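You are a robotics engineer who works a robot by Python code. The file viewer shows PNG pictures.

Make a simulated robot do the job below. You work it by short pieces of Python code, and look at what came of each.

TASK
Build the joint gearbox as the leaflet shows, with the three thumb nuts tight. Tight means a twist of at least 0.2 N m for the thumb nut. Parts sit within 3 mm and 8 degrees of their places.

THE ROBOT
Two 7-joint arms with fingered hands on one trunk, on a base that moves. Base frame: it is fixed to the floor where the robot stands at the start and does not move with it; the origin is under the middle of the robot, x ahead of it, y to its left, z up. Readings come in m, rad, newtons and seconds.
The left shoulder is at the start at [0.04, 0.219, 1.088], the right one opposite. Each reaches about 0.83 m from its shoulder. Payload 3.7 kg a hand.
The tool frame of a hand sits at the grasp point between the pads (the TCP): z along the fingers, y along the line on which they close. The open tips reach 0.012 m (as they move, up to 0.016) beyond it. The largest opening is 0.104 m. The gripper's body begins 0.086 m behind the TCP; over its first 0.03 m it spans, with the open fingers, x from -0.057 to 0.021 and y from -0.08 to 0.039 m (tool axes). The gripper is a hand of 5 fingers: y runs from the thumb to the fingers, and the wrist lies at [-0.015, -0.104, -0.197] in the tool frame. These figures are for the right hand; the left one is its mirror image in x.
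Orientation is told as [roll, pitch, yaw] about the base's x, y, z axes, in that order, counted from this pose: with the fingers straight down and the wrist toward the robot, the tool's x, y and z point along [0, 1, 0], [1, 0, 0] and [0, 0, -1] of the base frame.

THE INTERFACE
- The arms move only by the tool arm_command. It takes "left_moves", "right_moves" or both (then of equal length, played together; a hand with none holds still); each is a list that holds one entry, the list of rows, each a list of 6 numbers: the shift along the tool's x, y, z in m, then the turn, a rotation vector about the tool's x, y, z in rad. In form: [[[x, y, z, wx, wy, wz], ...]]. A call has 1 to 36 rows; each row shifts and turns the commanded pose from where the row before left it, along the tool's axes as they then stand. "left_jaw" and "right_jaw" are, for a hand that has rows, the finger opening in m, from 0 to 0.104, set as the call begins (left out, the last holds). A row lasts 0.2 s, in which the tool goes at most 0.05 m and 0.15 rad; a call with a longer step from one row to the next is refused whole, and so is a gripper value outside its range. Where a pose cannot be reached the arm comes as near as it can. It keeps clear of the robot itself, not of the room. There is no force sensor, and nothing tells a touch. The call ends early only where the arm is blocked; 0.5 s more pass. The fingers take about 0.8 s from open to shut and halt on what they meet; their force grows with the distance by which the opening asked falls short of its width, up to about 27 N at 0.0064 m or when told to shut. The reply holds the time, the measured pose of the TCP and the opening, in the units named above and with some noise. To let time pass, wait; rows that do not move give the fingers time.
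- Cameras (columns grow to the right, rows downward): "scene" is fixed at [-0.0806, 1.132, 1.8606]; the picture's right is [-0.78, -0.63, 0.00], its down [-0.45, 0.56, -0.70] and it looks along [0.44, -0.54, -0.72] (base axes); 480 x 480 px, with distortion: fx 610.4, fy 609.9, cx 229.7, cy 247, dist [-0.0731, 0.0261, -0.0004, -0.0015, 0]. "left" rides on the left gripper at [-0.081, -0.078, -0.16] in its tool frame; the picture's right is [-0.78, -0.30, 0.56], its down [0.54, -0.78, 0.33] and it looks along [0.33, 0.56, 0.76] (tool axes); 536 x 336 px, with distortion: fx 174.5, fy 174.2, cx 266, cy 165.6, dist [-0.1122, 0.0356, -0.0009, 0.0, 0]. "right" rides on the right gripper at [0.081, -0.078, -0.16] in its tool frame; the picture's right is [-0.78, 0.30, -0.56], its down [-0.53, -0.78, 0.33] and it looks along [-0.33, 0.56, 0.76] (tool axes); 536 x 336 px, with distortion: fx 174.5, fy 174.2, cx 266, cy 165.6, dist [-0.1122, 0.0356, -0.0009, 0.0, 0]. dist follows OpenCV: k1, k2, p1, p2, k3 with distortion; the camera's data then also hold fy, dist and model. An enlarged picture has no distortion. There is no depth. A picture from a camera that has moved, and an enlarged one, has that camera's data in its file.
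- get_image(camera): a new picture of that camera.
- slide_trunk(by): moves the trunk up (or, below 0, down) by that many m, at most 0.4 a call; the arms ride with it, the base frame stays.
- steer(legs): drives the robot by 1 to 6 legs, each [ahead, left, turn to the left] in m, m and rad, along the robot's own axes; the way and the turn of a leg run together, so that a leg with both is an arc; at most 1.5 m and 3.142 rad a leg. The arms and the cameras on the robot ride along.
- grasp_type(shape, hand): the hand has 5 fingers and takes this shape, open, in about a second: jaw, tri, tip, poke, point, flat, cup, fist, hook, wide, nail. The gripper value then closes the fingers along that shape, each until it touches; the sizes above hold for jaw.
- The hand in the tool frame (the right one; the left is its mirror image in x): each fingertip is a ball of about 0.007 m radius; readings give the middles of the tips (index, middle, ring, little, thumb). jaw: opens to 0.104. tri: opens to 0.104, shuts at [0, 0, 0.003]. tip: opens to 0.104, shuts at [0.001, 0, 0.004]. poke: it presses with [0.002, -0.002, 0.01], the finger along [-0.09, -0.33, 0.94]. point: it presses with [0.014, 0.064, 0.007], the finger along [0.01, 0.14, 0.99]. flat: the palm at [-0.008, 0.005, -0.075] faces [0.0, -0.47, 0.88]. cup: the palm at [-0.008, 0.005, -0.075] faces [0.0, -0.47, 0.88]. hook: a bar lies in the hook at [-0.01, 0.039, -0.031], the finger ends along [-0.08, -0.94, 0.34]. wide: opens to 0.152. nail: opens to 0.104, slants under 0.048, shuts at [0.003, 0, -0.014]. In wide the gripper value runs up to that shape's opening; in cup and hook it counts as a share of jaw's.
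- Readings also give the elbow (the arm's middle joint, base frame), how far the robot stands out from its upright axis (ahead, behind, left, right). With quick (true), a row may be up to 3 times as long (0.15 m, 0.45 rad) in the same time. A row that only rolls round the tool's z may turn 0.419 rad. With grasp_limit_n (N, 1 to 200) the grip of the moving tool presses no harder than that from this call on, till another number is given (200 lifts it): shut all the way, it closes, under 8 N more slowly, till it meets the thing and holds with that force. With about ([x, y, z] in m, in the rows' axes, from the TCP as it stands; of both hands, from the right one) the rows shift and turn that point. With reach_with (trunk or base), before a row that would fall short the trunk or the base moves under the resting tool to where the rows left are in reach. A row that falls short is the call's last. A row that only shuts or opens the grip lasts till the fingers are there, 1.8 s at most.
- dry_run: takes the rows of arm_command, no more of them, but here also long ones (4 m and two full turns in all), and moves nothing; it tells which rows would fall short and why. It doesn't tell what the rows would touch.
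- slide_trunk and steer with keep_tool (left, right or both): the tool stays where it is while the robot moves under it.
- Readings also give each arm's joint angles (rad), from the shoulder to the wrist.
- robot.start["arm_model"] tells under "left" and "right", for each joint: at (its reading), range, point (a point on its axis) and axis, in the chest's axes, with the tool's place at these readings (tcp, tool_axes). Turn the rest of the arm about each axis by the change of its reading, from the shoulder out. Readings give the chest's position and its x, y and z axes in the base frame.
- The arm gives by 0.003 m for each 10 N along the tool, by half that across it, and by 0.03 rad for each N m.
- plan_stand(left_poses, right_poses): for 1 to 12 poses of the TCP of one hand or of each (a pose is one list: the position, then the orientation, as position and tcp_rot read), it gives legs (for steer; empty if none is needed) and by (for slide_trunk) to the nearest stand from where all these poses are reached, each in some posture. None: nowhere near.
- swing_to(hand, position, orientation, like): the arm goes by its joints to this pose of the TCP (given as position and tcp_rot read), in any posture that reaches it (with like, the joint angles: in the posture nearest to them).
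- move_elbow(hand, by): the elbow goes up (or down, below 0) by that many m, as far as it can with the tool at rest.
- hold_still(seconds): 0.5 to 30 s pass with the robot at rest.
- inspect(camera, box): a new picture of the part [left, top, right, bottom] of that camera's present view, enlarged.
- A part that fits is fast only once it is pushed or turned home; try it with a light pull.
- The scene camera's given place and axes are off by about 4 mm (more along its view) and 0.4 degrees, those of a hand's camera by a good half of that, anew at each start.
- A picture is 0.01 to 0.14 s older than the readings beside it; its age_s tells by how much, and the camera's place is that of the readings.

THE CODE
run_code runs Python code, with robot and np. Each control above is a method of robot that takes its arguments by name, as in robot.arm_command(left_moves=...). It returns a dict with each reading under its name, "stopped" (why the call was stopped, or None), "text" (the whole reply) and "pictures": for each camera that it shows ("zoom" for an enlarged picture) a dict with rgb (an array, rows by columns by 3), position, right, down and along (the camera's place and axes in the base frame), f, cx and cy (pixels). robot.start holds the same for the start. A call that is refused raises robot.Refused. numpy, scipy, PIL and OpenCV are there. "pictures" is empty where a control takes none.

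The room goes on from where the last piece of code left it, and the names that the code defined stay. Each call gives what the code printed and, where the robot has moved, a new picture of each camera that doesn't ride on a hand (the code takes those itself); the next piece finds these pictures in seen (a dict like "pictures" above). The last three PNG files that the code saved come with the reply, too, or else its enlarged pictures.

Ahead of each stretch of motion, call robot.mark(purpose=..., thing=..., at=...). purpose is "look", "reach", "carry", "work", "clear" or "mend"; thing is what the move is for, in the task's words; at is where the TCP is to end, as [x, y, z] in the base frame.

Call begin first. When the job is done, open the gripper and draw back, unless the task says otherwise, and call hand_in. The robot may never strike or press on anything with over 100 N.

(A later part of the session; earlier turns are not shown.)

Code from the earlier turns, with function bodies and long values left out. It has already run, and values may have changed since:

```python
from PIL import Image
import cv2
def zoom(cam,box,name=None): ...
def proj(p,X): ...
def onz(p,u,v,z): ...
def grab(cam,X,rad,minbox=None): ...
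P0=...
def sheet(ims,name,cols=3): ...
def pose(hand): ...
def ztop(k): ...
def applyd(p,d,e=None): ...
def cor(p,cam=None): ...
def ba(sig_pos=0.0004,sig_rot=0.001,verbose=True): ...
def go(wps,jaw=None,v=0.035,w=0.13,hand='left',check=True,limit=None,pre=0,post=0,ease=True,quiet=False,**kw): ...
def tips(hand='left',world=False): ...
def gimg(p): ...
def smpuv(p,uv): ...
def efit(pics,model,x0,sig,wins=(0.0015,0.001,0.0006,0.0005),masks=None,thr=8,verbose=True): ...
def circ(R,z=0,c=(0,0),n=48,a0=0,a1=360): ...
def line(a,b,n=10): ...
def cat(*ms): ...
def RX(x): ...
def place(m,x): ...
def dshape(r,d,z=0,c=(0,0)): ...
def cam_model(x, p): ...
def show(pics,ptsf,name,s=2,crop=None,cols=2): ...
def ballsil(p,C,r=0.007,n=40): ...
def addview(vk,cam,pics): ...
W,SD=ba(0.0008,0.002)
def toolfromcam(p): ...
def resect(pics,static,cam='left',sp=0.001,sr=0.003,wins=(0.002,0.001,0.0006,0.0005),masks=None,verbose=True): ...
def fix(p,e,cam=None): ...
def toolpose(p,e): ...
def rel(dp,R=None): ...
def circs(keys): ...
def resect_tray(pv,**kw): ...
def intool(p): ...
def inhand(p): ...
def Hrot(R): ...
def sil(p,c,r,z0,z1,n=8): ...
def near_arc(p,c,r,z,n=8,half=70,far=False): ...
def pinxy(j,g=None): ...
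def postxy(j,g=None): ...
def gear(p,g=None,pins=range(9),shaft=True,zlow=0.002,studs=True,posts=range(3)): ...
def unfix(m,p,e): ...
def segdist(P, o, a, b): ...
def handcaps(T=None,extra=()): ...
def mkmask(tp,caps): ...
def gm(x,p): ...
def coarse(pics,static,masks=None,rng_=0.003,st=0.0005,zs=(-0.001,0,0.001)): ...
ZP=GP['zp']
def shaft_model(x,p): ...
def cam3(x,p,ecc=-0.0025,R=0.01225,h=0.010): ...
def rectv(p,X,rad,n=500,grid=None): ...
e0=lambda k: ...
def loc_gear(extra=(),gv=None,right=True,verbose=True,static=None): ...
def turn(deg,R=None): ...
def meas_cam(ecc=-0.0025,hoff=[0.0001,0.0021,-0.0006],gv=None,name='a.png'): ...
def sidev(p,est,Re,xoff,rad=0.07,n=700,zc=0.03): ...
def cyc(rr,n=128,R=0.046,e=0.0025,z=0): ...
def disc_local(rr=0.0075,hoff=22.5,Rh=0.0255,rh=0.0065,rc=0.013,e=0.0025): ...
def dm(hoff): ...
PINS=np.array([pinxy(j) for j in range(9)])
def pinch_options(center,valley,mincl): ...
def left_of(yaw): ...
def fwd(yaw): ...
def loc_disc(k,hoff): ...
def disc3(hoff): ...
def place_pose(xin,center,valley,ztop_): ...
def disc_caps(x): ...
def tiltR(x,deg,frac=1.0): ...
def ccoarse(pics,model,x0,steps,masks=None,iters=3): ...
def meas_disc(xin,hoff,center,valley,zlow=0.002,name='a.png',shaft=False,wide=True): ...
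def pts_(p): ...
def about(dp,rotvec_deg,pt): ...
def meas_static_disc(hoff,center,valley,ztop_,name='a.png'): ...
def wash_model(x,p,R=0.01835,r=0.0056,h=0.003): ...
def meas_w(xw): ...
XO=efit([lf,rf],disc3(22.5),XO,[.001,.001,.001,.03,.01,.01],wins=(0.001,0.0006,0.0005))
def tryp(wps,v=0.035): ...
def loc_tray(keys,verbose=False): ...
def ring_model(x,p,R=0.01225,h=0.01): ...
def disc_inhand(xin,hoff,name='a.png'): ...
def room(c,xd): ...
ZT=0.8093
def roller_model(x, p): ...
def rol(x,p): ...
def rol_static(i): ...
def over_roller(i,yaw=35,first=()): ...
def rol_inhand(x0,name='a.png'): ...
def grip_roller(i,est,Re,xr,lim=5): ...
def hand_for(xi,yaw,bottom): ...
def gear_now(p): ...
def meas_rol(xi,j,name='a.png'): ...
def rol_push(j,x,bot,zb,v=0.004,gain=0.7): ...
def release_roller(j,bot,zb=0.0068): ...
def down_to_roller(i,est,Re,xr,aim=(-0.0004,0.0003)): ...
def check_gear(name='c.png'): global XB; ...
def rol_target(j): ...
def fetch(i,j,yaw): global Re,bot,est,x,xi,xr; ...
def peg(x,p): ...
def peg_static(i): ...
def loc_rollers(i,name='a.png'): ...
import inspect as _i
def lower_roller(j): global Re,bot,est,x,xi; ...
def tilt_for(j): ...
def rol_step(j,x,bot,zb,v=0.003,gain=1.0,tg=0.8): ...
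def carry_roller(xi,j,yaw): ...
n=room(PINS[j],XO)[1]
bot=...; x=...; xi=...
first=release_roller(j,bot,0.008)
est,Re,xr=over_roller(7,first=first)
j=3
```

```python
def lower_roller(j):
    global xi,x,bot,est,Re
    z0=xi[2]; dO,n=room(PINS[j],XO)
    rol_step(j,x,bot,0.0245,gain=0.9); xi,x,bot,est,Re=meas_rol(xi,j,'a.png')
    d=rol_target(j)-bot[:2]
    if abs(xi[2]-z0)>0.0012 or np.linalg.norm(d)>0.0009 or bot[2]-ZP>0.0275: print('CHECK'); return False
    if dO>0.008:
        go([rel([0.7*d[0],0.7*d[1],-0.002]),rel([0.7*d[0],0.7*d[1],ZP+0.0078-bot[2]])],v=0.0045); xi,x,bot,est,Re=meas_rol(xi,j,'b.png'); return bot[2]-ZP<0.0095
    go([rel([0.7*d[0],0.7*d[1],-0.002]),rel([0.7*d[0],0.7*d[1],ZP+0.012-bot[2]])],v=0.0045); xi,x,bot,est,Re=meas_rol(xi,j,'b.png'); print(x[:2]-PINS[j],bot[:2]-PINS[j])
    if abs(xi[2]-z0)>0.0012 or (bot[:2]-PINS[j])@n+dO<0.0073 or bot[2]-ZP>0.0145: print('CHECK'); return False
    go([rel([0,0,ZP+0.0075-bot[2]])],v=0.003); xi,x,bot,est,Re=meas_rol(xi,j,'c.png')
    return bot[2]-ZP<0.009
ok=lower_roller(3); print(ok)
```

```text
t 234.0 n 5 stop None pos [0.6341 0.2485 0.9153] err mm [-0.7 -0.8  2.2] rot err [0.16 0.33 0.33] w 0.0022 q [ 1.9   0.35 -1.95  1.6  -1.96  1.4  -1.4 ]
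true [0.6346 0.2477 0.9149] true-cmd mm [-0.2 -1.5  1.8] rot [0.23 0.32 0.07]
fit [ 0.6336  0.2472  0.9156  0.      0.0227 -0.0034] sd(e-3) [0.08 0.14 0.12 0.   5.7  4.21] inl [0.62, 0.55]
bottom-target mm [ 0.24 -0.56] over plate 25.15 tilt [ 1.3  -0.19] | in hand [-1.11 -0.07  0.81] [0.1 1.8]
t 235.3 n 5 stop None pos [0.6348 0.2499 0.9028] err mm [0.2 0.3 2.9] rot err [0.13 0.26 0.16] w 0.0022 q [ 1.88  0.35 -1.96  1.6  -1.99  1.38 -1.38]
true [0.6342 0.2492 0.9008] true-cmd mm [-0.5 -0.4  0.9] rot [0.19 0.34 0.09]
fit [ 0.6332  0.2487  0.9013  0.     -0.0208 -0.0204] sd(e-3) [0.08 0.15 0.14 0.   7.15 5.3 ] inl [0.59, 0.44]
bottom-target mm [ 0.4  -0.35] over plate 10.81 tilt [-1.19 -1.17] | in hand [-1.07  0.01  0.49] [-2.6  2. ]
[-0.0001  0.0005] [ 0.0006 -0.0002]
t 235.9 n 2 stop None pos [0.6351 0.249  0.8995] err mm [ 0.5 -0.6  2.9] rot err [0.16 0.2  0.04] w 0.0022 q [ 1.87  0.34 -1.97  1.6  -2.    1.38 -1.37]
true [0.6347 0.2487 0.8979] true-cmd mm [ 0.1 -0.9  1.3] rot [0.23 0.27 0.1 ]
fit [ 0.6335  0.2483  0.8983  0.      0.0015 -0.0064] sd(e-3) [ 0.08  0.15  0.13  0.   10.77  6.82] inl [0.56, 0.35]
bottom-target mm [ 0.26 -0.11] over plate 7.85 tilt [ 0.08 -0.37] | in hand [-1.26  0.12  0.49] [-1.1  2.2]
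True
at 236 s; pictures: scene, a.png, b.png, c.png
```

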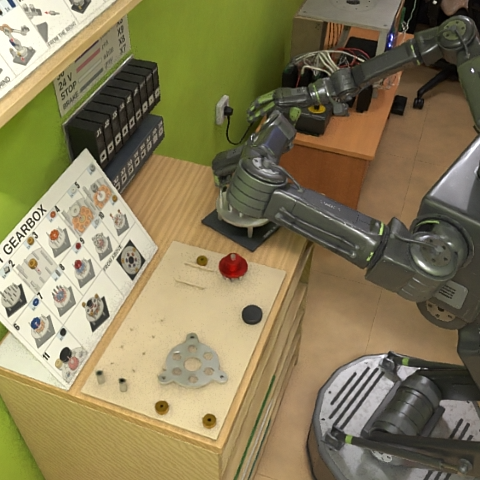

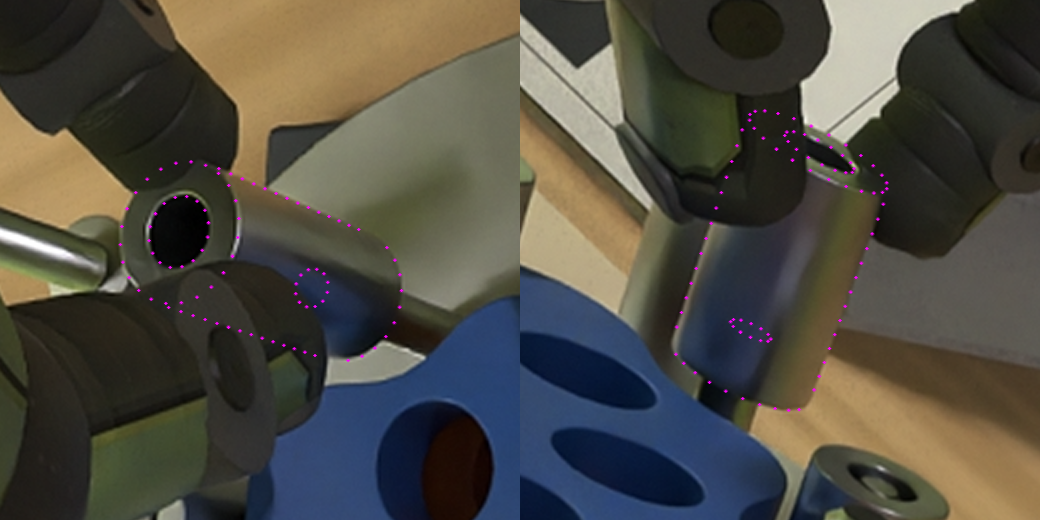

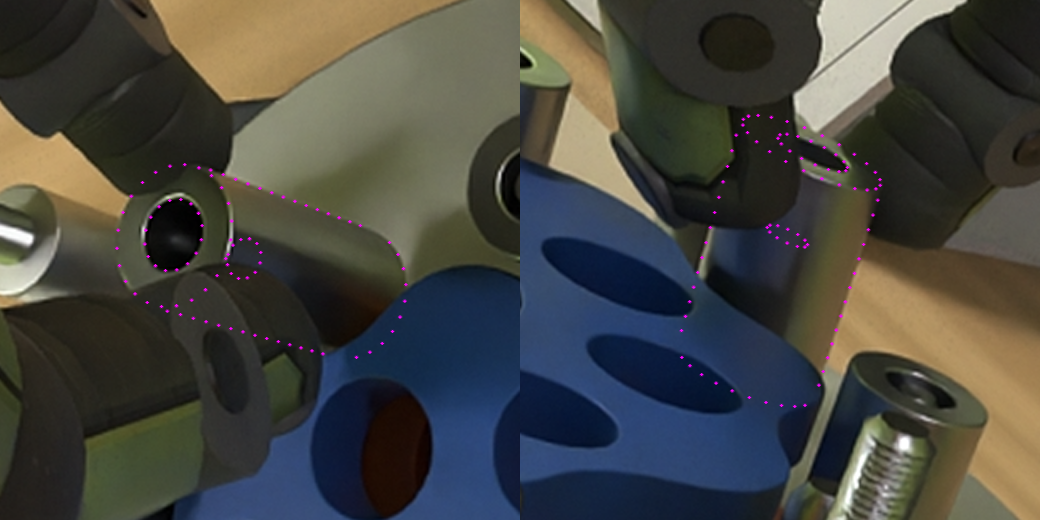

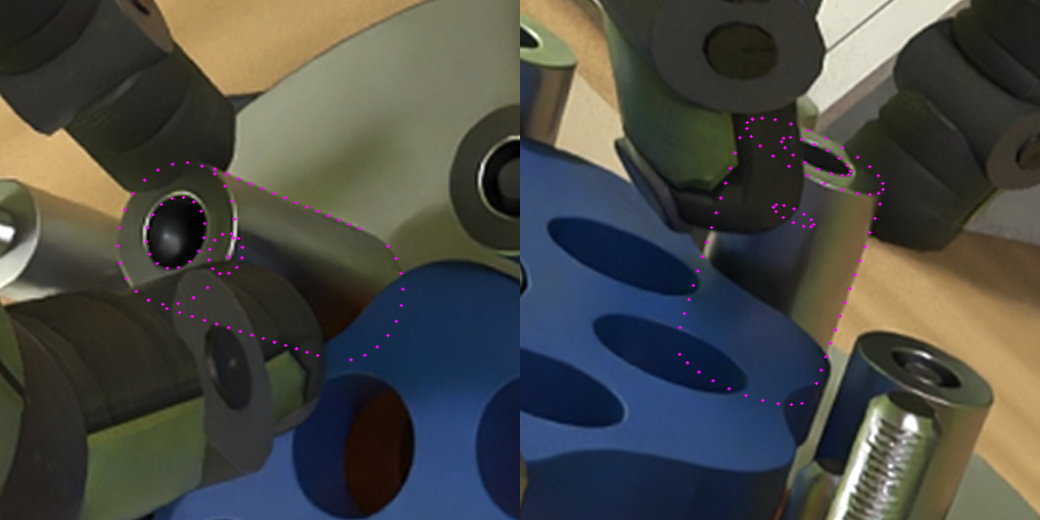

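```python
first=release_roller(j,bot,0.008); est,Re,xr=over_roller(4,first=first); _=check_gear()
VIEWS={}
def keepviews(tag):
    V={}
    V['full']=robot.get_image(camera='left')['pictures']['left']
    for k,X,r in(('cover',[0.41,0.64,0.825],0.085),('nut1',[0.39,0.755,0.82],0.025),('nut2',[0.30,0.72,0.82],0.025),('hub',[0.5028,0.3945,0.835],0.04),('knob',[0.3917,0.4669,0.82],0.03)):
        try: V[k]=grab('left',X,r)
        except Exception as ex: print(k,ex)
    V['tool']=(est.copy(),Re.copy()); V['pose']=pose('left'); VIEWS[tag]=V; return V
V=keepviews('r4h'); sheet([np.asarray(V[k]['rgb']).astype(np.uint8) for k in('full','cover','nut1','nut2')],'b.png',2)
```

```text
t 241.9 n 18 stop None pos [0.4815 0.768  0.8633] err mm [ 3.5 -2.3  2.3] rot err [0.06 0.32 0.01] w 0.0263 q [ 2.    1.66 -2.03  1.63 -2.01  1.02 -2.44]
[[ 0.0006  0.0203  0.0041]
 [ 0.0001 -0.0223  0.0037]]
views [4, 3, 8, 7] true [0.4821 0.7676 0.8616] true-cmd [ 4.1 -2.6  0.6] roller-known [ 0.  -0.1] roller in hand [ -2.4   3.6 -20.6]
blue [-0.68  2.05] 0.19 room [np.float64(7.5), np.float64(7.91), np.float64(8.35), np.float64(8.73), np.float64(8.76), np.float64(7.79), np.float64(7.19), np.float64(7.06), np.float64(7.2)]
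at 242 s; pictures: scene, a.png, c.png, b.png
```

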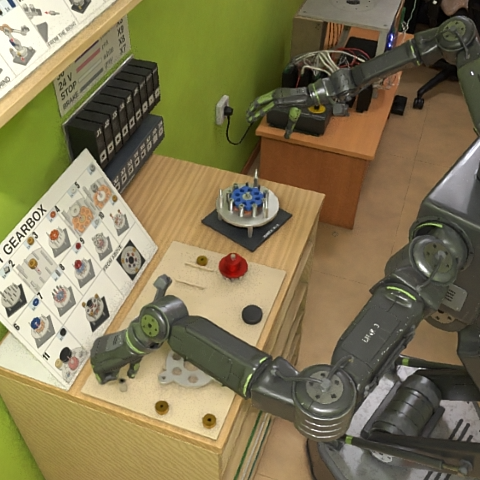

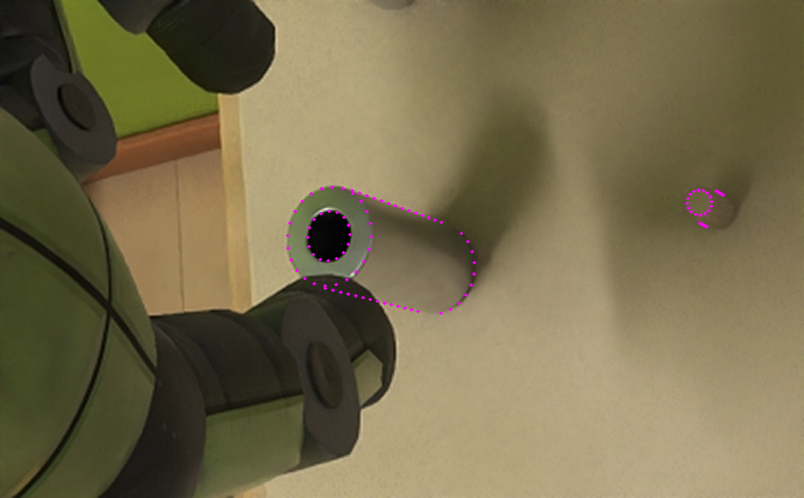

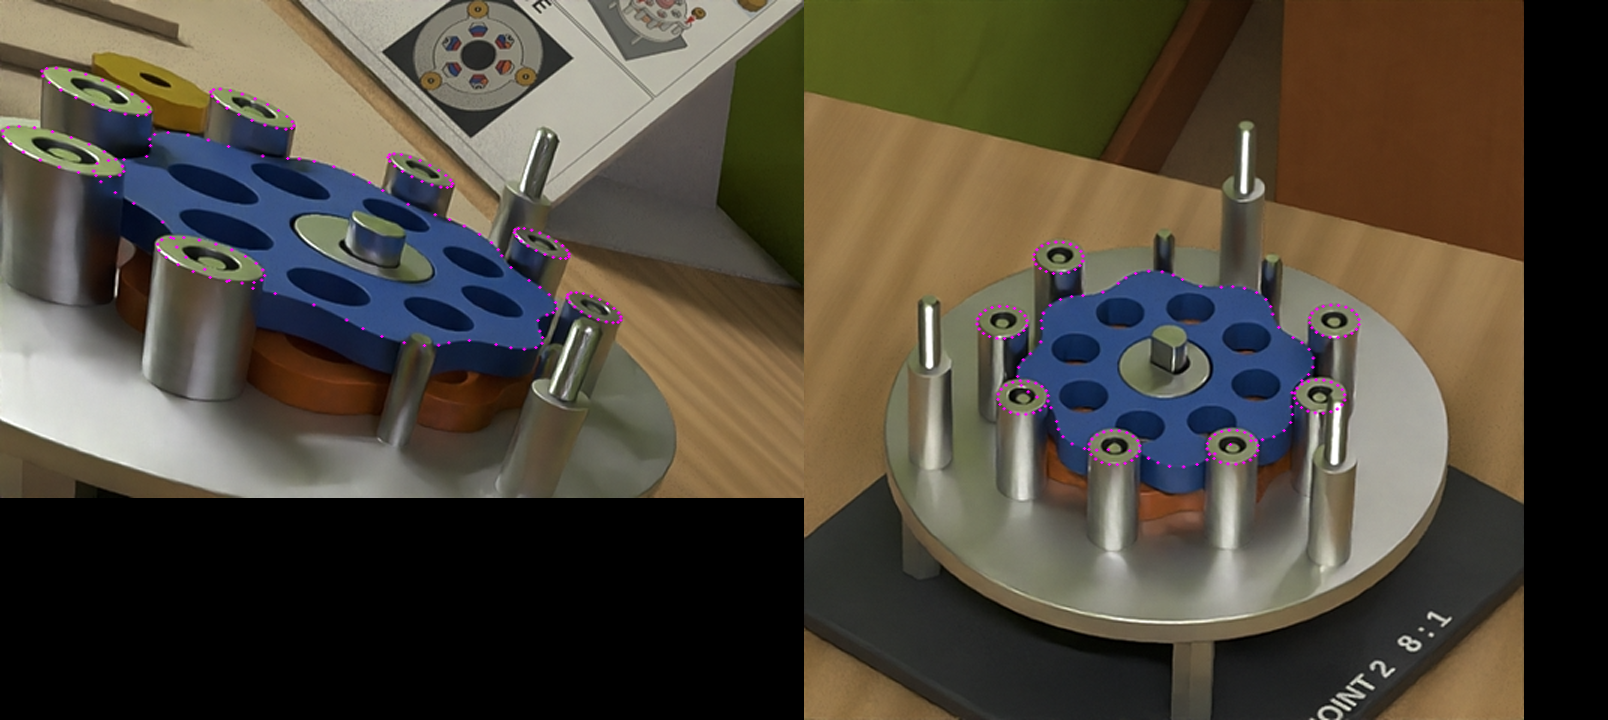

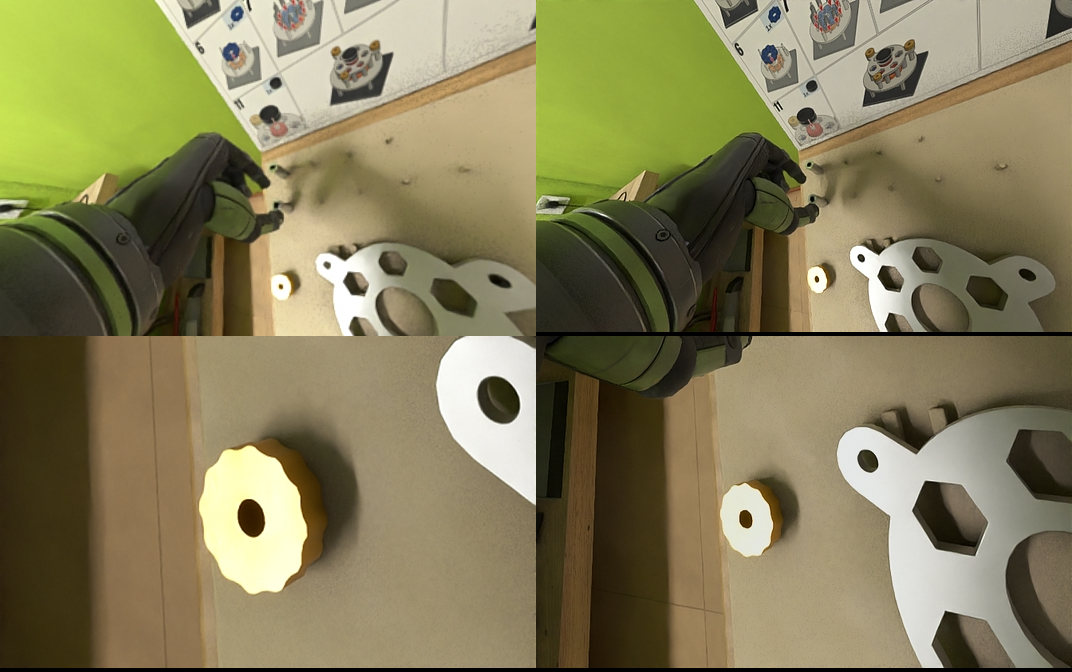

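```python
j=1
fetch(4,j,-10); print(rol_target(j)-PINS[j])
```

```text
t 242.9 n 5 stop None pos [0.477  0.7707 0.8415] err mm [ 0.8 -0.2  2.5] rot err [0.02 0.37 0.01] w 0.0263 q [ 1.96  1.67 -2.06  1.63 -2.03  0.95 -2.4 ]
views [4, 3, 8, 7] true [0.4776 0.7684 0.8402] true-cmd [ 1.4 -2.5  1.1] roller-known [ 0. -0.] roller in hand [0.8 0.5 0.8]
t 244.4 n 1 stop None pos [0.4771 0.7706 0.8416] err mm [ 0.9 -0.3  2.6] rot err [0.06 0.32 0.01] w 0.0075 q [ 1.96  1.67 -2.06  1.63 -2.03  0.95 -2.4 ]
[[-0.0011  0.0111  0.0041]
 [-0.0006 -0.0122  0.0031]]
t 245.9 n 5 stop None pos [0.4769 0.7707 0.8833] err mm [ 0.7 -0.2  2.3] rot err [0.06 0.32 0.01] w 0.0061 q [ 1.99  1.67 -1.95  1.63 -1.99  1.08 -2.48]
in hand mm [-0.26  0.67  0.89] tilt [-0.63 -0.6 ] w 0.0061
t 251.0 n 21 stop None pos [0.6237 0.192  0.9236] err mm [ 1.4  1.5 -0.7] rot err [-0.16  0.11  0.2 ] w 0.0051 q [ 1.86  0.4  -1.83  1.62 -1.9   1.12 -1.97]
true [0.6227 0.1903 0.9234] true-cmd mm [ 0.4 -0.2 -0.9] rot [-0.14  0.1   0.32]
fit [0.6235 0.1906 0.9242 0.     0.0091 0.0519] sd(e-3) [0.09 0.1  0.1  0.   6.19 4.37] inl [0.59, 0.63]
bottom-target mm [-0.52  0.69] over plate 33.76 tilt [0.52 2.98] | in hand [0.74 0.42 0.82] [-0.5  2.3]
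[0. 0.]
at 251 s; pictures: scene, b.png, a.png
```

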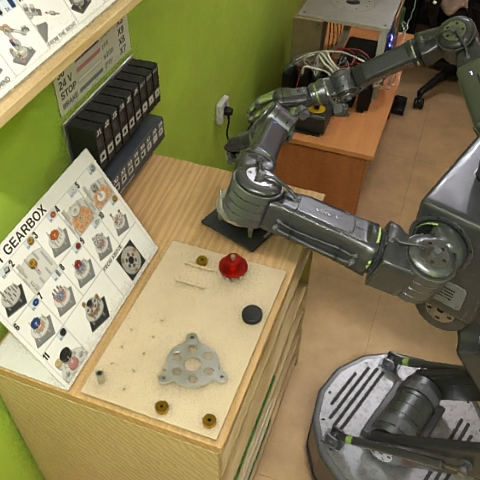

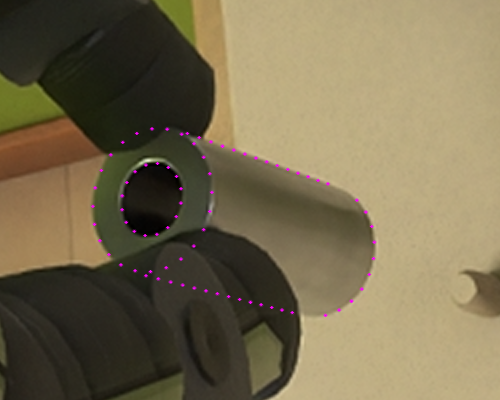

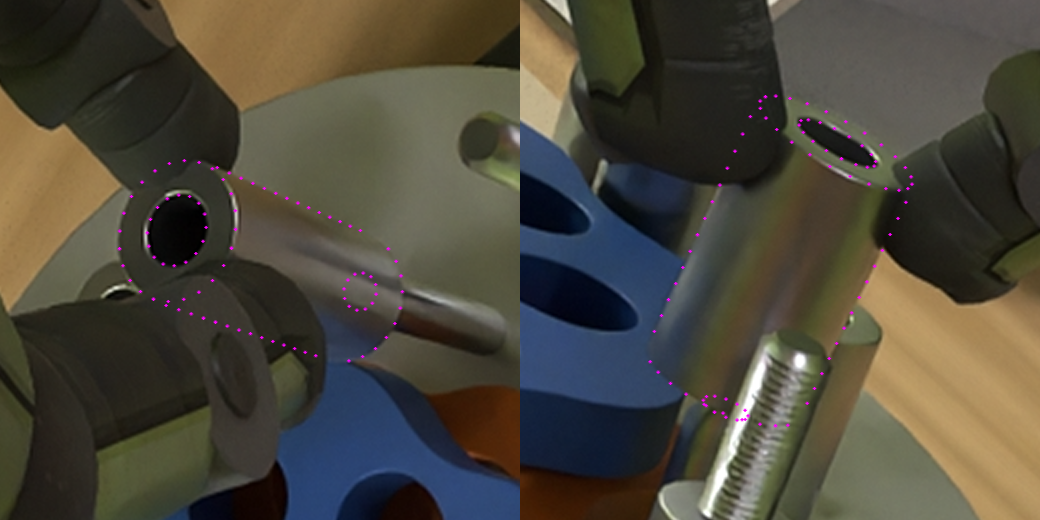

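```python
ok=lower_roller(1); print(ok)
```

```text
t 252.2 n 5 stop None pos [0.6229 0.1894 0.9177] err mm [ 1.4 -0.7  2.6] rot err [-0.09  0.17  0.25] w 0.0052 q [ 1.85  0.41 -1.84  1.66 -1.98  1.1  -1.9 ]
true [0.6221 0.1896 0.9163] true-cmd mm [ 0.7 -0.4  1.2] rot [0.06 0.04 0.32]
fit [ 0.6221  0.1897  0.9172  0.     -0.0003 -0.0159] sd(e-3) [0.09 0.1  0.09 0.   5.68 4.23] inl [0.59, 0.69]
bottom-target mm [ 0.25 -0.47] over plate 26.68 tilt [-0.02 -0.91] | in hand [-0.01  0.05  0.88] [-0.6  0.9]
t 253.7 n 6 stop None pos [0.6222 0.1916 0.8985] err mm [0.9 1.2 2.3] rot err [-0.09  0.17  0.25] w 0.0052 q [ 1.81  0.41 -1.86  1.67 -2.03  1.09 -1.87]
true [0.6214 0.1903 0.8967] true-cmd mm [ 0.1 -0.1  0.5] rot [0.09 0.08 0.33]
fit [ 0.6212  0.1901  0.898   0.     -0.0083 -0.0294] sd(e-3) [0.1  0.11 0.12 0.   6.03 5.54] inl [0.6, 0.46]
bottom-target mm [-0.2  -0.28] over plate 7.55 tilt [-0.48 -1.69] | in hand [-0.1  -0.12  1.32] [-0.9 -0. ]
True
at 254 s; pictures: scene, a.png, b.png
```

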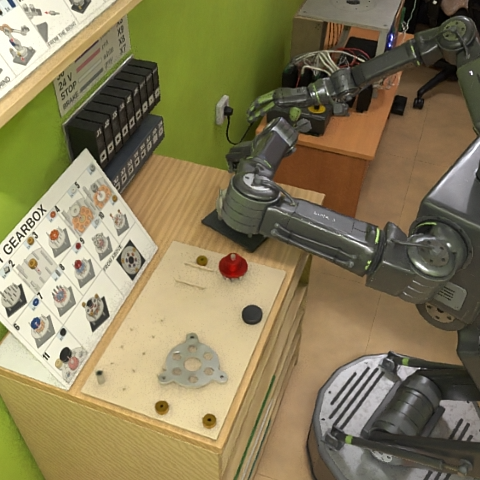

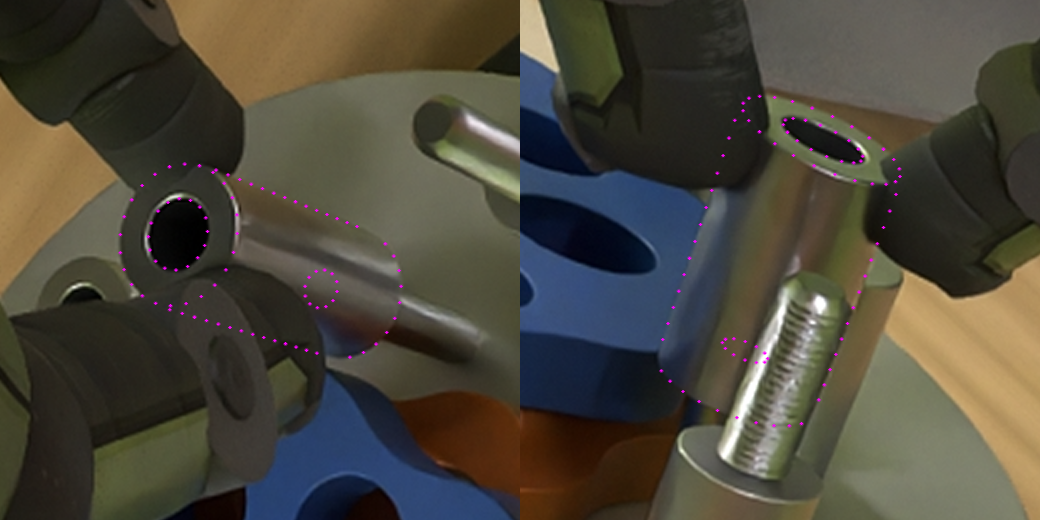

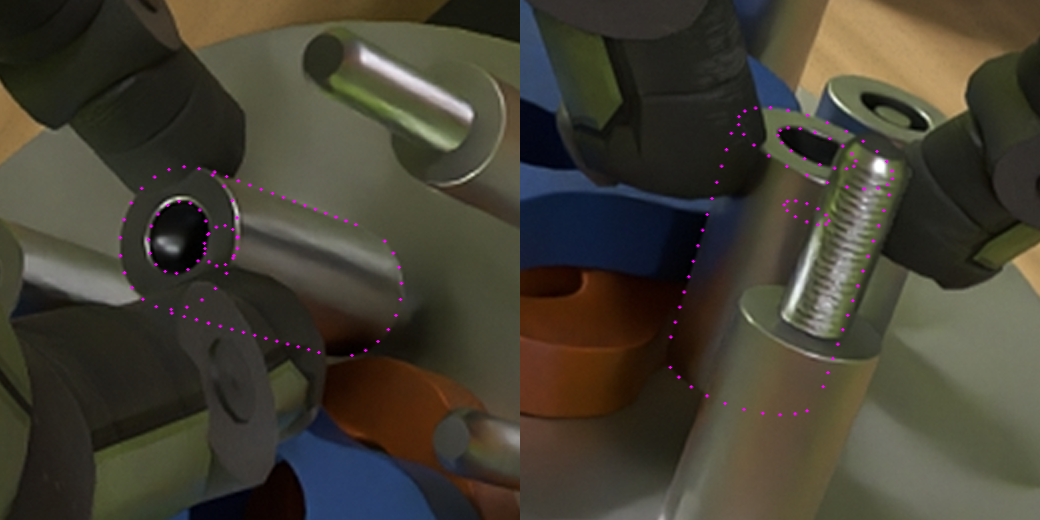

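```python
first=release_roller(j,bot,0.008); est,Re,xr=over_roller(8,first=first); _=check_gear(); V=keepviews('r8h')
```

```text
t 260.0 n 20 stop None pos [0.5267 0.787  0.8625] err mm [1.3 0.9 1.5] rot err [-0.01 -0.08  0.06] w 0.0273 q [ 1.81  1.5  -1.91  1.41 -1.92  0.93 -2.48]
[[ 0.0007  0.0202  0.0041]
 [-0.0001 -0.0218  0.003 ]]
views [8, 7, 4, 3] true [0.5254 0.7855 0.8613] true-cmd [ 0.  -0.6  0.3] roller-known [0.  0.2] roller in hand [ -0.2  -0.1 -20.3]
blue [-0.68  2.09] 0.23 room [np.float64(7.54), np.float64(7.95), np.float64(8.37), np.float64(8.73), np.float64(8.72), np.float64(7.75), np.float64(7.18), np.float64(7.07), np.float64(7.23)]
at 260 s; pictures: scene, a.png, c.png
```

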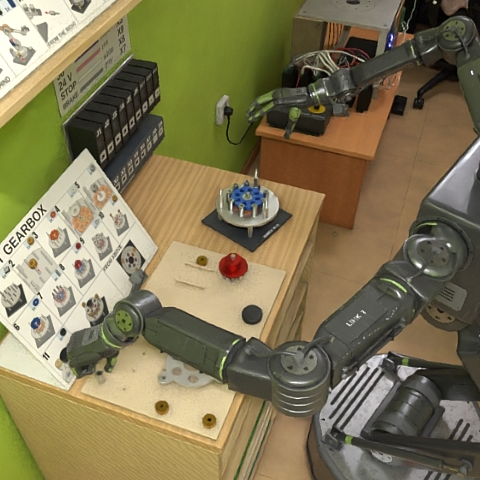

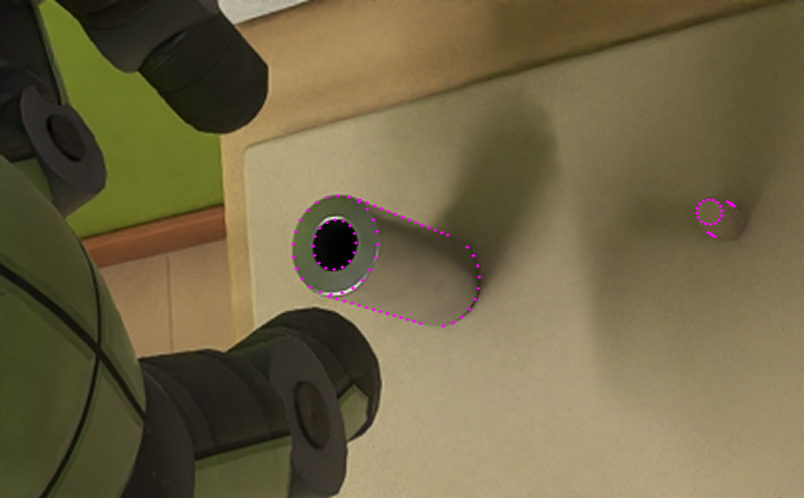

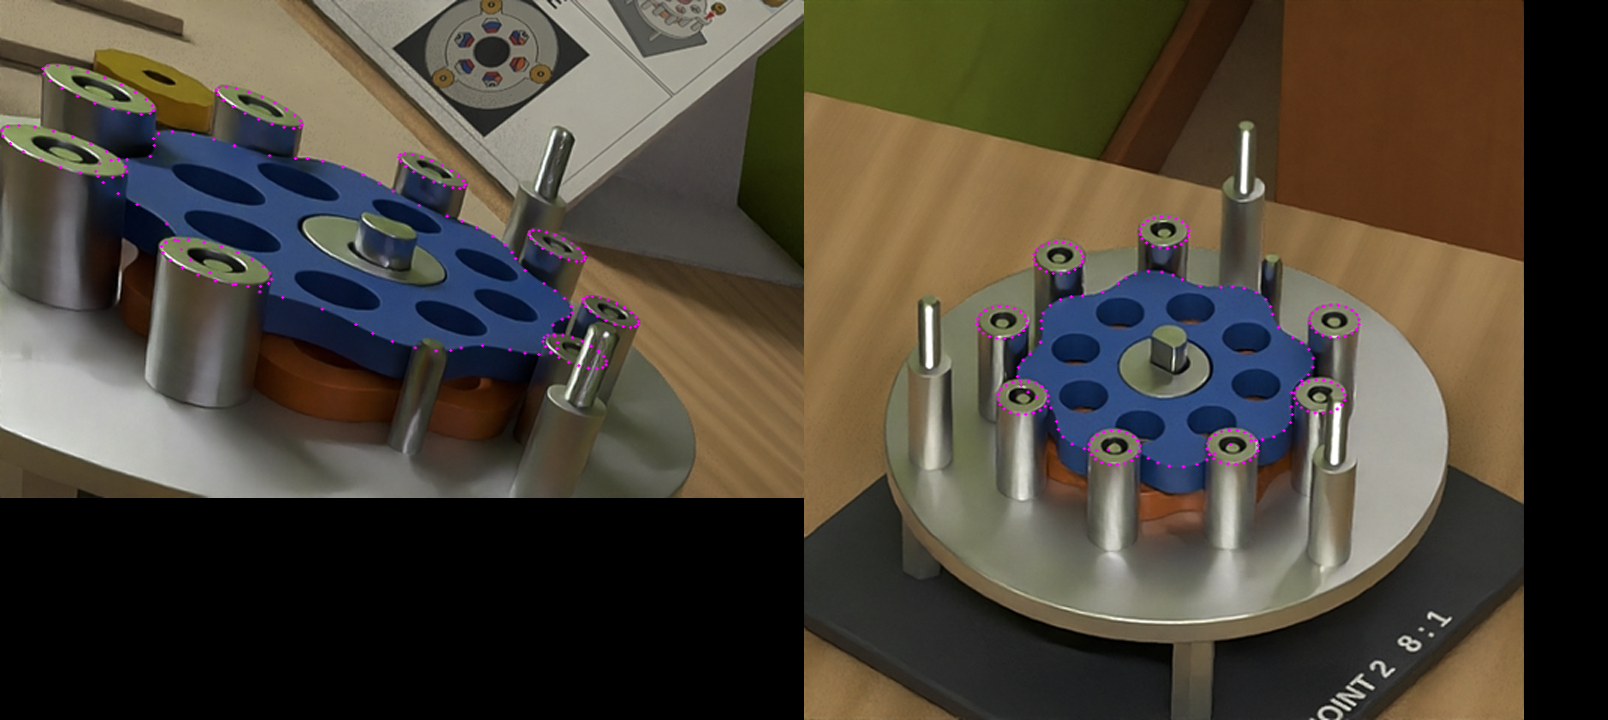

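```python
j=0
fetch(8,j,50); print(rol_target(j)-PINS[j])
```

```text
t 260.7 n 3 stop None pos [0.5257 0.7871 0.8409] err mm [0.5 1.  1.7] rot err [-0.08  0.01  0.07] w 0.0273 q [ 1.76  1.49 -1.93  1.4  -1.92  0.86 -2.45]
views [8, 7, 4, 3] true [0.5258 0.786  0.8402] true-cmd [ 0.6 -0.2  1. ] roller-known [-0.   0.1] roller in hand [-0.8 -0.4  0.8]
t 262.0 n 1 stop None pos [0.5256 0.7872 0.8411] err mm [0.4 1.1 1.9] rot err [-0.01 -0.08  0.06] w 0.0088 q [ 1.76  1.5  -1.93  1.4  -1.92  0.86 -2.45]
[[-0.0011  0.0089  0.0043]
 [ 0.0005 -0.0151  0.0026]]
t 263.4 n 5 stop None pos [0.5255 0.7858 0.8836] err mm [ 0.3 -0.3  2.4] rot err [-0.01 -0.08  0.06] w 0.007 q [ 1.82  1.51 -1.85  1.42 -1.92  0.99 -2.51]
in hand mm [-2.11 -0.49  0.8 ] tilt [0.16 1.11] w 0.007
t 268.5 n 22 stop None pos [0.5947 0.1815 0.9261] err mm [ 1.2 -1.1  1.7] rot err [-0.07  0.12 -0.27] w 0.0068 q [ 1.87  0.08 -1.84  1.43 -1.8   1.75 -0.99]
true [0.593  0.1794 0.9253] true-cmd mm [-0.5 -3.2  0.9] rot [ 0.05 -0.08 -0.26]
fit [ 0.5926  0.1777  0.9255  0.     -0.0056  0.0018] sd(e-3) [0.06 0.15 0.14 0.   5.07 3.57] inl [0.68, 0.46]
bottom-target mm [-0.18 -2.17] over plate 35.04 tilt [-0.32  0.1 ] | in hand [-1.62 -0.83  0.27] [0.1 1.5]
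[ 0.     -0.0001]
at 269 s; pictures: scene, b.png, a.png
```

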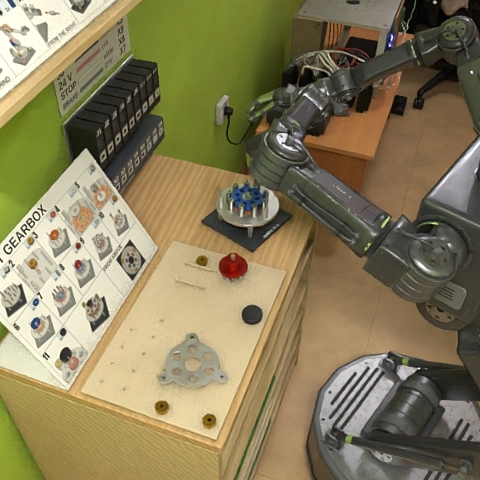

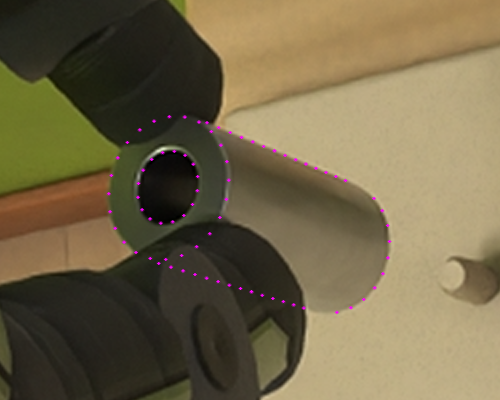

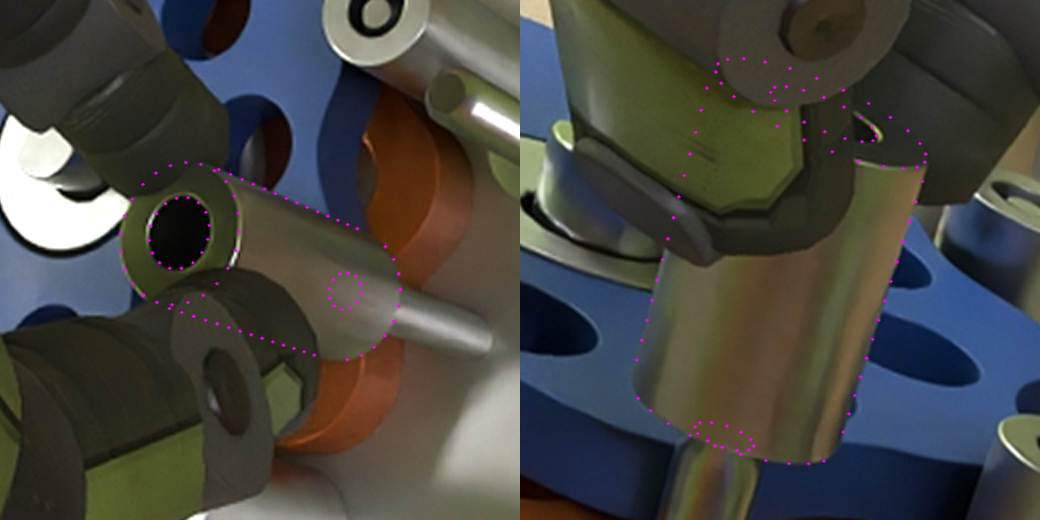

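```python
rol_step(j,x,bot,0.0255,gain=0.8); xi,x,bot,est,Re=meas_rol(xi,j); print(x[:2]-PINS[j],bot[:2]-PINS[j])
```

```text
t 269.8 n 5 stop None pos [0.5949 0.1846 0.9173] err mm [1.3 0.4 2.4] rot err [-0.02 -0.05 -0.1 ] w 0.0068 q [ 1.85  0.08 -1.85  1.44 -1.81  1.74 -0.98]
true [0.5933 0.1831 0.9158] true-cmd mm [-0.3 -1.1  0.9] rot [-0.01 -0.1   0.02]
fit [ 0.5929  0.1811  0.9162  0.     -0.0393 -0.0014] sd(e-3) [0.07 0.14 0.14 0.   4.99 3.89] inl [0.67, 0.49]
bottom-target mm [0.28 0.19] over plate 25.77 tilt [-2.25 -0.08] | in hand [-1.76 -0.98  0.51] [-1.4  3.1]
[0.0002 0.0014] [0.0003 0.0001]
at 270 s; pictures: scene, a.png
```

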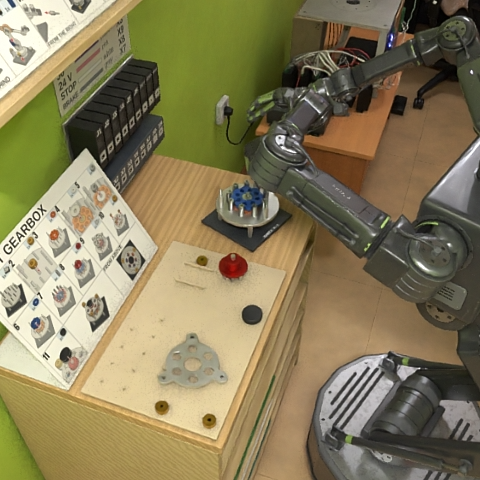

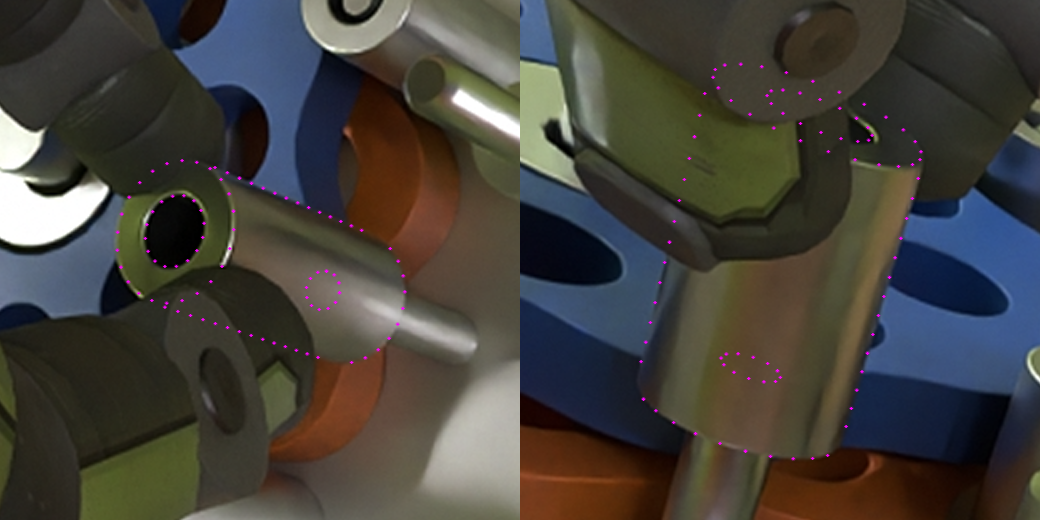

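```python
go([rel([-0.0002,-0.0008,-0.001]),rel([-0.0002,-0.0009,-0.005]),rel([-0.0002,-0.0009,ZP+0.008-bot[2]])],v=0.004); xi,x,bot,est,Re=meas_rol(xi,j); print(x[:2]-PINS[j],bot[:2]-PINS[j])
ph=zoom('scene',[205,240,265,300]); ph['cam']='scene'
Image.fromarray(np.asarray(ph['rgb']).astype(np.uint8)).resize((960,960),Image.BICUBIC).save('b.png')
```

```text
t 271.3 n 6 stop None pos [0.5941 0.183  0.8998] err mm [ 0.7 -0.3  2.7] rot err [-0.03  0.03  0.08] w 0.0071 q [ 1.82  0.08 -1.87  1.44 -1.83  1.72 -0.96]
true [0.5935 0.1826 0.8986] true-cmd mm [ 0.1 -0.6  1.4] rot [ 0.15 -0.01  0.08]
fit [ 0.5927  0.1807  0.8991  0.     -0.0418 -0.015 ] sd(e-3) [0.07 0.16 0.17 0.   5.28 3.62] inl [0.65, 0.46]
bottom-target mm [ 0.45 -0.3 ] over plate 8.61 tilt [-2.4  -0.86] | in hand [-2.03 -0.62  0.57] [-2.2  2.8]
[-0.     0.001] [ 0.0005 -0.0004]
at 271 s; pictures: scene, a.png, b.png
```

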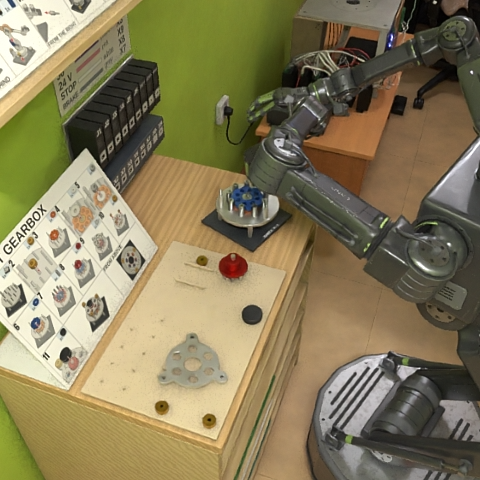

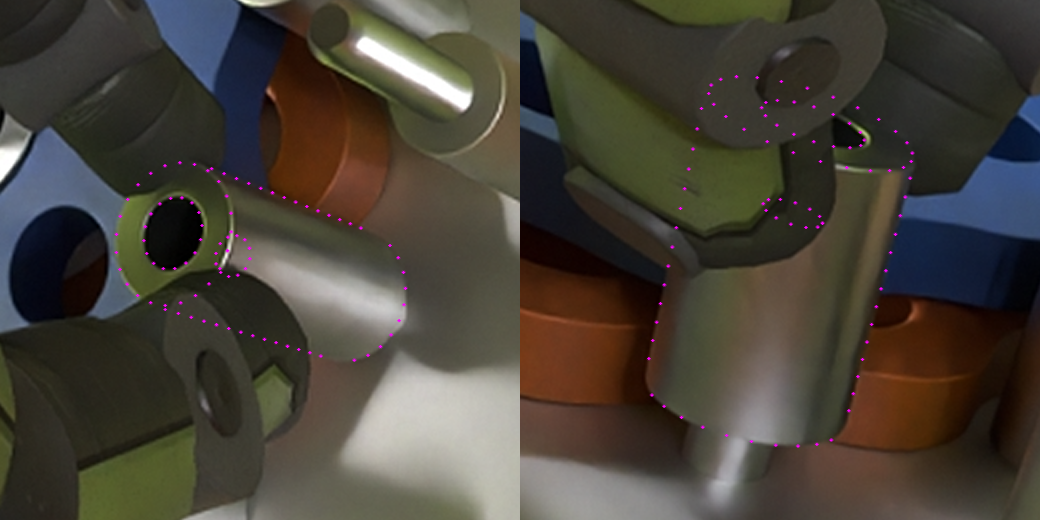

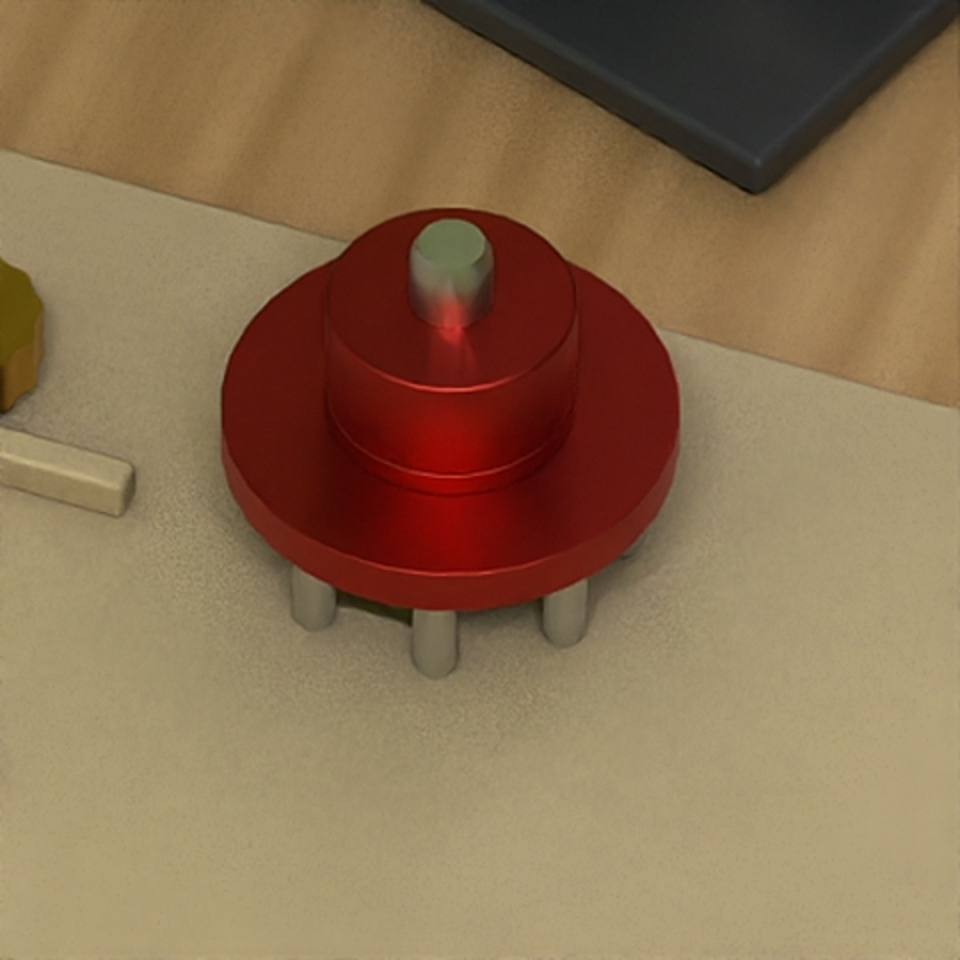

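```python
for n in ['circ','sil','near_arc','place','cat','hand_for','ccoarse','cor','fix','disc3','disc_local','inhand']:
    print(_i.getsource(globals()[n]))
pc=cor(ph,'scene'); s=960/ph['rgb'].shape[1]; print(ph['rgb'].shape)
for uv in[(313,617),(435,663),(565,633)]:
    X=onz(pc,np.array(uv)/s,ZT+0.001); d=X[:2]-W['hub'][:2]; print(X.round(4),round(np.linalg.norm(d)*1000,1),round(np.degrees(np.arctan2(d[1],d[0])),1))
print(W['hub'],P0['hub'])
```

```text
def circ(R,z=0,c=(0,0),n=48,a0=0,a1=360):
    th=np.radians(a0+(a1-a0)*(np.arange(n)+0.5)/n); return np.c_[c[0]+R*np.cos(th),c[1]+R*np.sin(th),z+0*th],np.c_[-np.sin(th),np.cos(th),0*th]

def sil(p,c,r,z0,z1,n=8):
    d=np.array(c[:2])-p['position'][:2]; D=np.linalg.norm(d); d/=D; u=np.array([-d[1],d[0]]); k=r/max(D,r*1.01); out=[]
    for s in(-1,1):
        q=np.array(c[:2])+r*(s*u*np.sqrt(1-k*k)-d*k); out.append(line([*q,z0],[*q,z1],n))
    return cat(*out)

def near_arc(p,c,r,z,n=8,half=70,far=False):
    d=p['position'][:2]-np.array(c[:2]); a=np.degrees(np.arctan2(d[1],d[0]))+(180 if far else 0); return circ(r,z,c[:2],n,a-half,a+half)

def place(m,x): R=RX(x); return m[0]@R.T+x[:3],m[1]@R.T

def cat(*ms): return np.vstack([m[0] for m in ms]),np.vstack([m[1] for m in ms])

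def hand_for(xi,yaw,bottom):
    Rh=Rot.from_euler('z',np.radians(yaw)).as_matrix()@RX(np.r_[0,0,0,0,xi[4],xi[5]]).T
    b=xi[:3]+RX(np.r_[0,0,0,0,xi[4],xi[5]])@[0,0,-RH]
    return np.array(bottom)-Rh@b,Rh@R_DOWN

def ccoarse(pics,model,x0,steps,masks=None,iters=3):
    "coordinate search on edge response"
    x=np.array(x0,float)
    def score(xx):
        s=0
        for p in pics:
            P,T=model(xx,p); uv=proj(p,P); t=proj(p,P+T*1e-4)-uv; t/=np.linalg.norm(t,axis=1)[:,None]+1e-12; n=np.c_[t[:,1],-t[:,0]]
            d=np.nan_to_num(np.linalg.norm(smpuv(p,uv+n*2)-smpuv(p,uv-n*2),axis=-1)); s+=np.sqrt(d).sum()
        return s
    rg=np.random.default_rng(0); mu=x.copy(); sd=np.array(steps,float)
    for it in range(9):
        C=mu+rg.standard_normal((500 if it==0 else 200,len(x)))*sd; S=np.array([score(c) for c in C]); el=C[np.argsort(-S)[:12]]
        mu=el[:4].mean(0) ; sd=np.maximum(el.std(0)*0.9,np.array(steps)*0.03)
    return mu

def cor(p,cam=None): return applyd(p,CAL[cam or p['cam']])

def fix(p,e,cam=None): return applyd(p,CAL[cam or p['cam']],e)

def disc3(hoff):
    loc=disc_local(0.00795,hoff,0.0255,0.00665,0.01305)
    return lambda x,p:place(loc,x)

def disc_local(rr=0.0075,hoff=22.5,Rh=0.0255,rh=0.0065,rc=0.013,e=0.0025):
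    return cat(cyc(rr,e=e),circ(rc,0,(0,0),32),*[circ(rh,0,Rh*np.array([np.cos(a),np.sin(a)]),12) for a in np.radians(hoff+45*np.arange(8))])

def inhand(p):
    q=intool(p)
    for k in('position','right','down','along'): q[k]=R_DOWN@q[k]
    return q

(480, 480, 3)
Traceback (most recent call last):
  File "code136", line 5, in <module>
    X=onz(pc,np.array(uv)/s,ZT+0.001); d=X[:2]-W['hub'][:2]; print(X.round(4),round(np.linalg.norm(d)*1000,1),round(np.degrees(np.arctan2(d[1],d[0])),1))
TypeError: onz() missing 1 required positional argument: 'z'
at 271 s; pictures: none, as the robot has not moved
```

```python
for uv in[(313,617),(435,663),(565,633)]:
    X=onz(pc,uv[0]/s,uv[1]/s,ZT+0.001); d=X[:2]-W['hub'][:2]; print(X.round(4),round(np.linalg.norm(d)*1000,1),round(np.degrees(np.arctan2(d[1],d[0])),1))
print(W['hub'],P0['hub'])
pr=robot.get_image(camera='right')['pictures']['right']; print(proj(cor(pr,'right'),np.array([[0.5028,0.3945,0.83]])))
pl=robot.get_image(camera='left')['pictures']['left']; print(proj(cor(pl,'left'),np.array([[0.5028,0.3945,0.83]])))
sheet([cv2.resize(np.asarray(q['rgb']).astype(np.uint8),None,fx=1.8,fy=1.8) for q in(pl,pr)],'a.png',2)
sheet([np.asarray(VIEWS[t]['hub']['rgb']).astype(np.uint8) for t in VIEWS if 'hub' in VIEWS[t]],'b.png',2)
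```

```text
[0.5075 0.4194 0.8103] 25.3 79.3
[0.4884 0.4152 0.8103] 25.2 124.8
[0.4775 0.399  0.8103] 25.7 169.9
[0.5028 0.3945 0.8381] ([0.5011, 0.3964, 0.84], 0.05)
[[-229.2315  -65.9183]]
[[198.1382 207.7583]]
at 271 s; pictures: a.png, b.png
```

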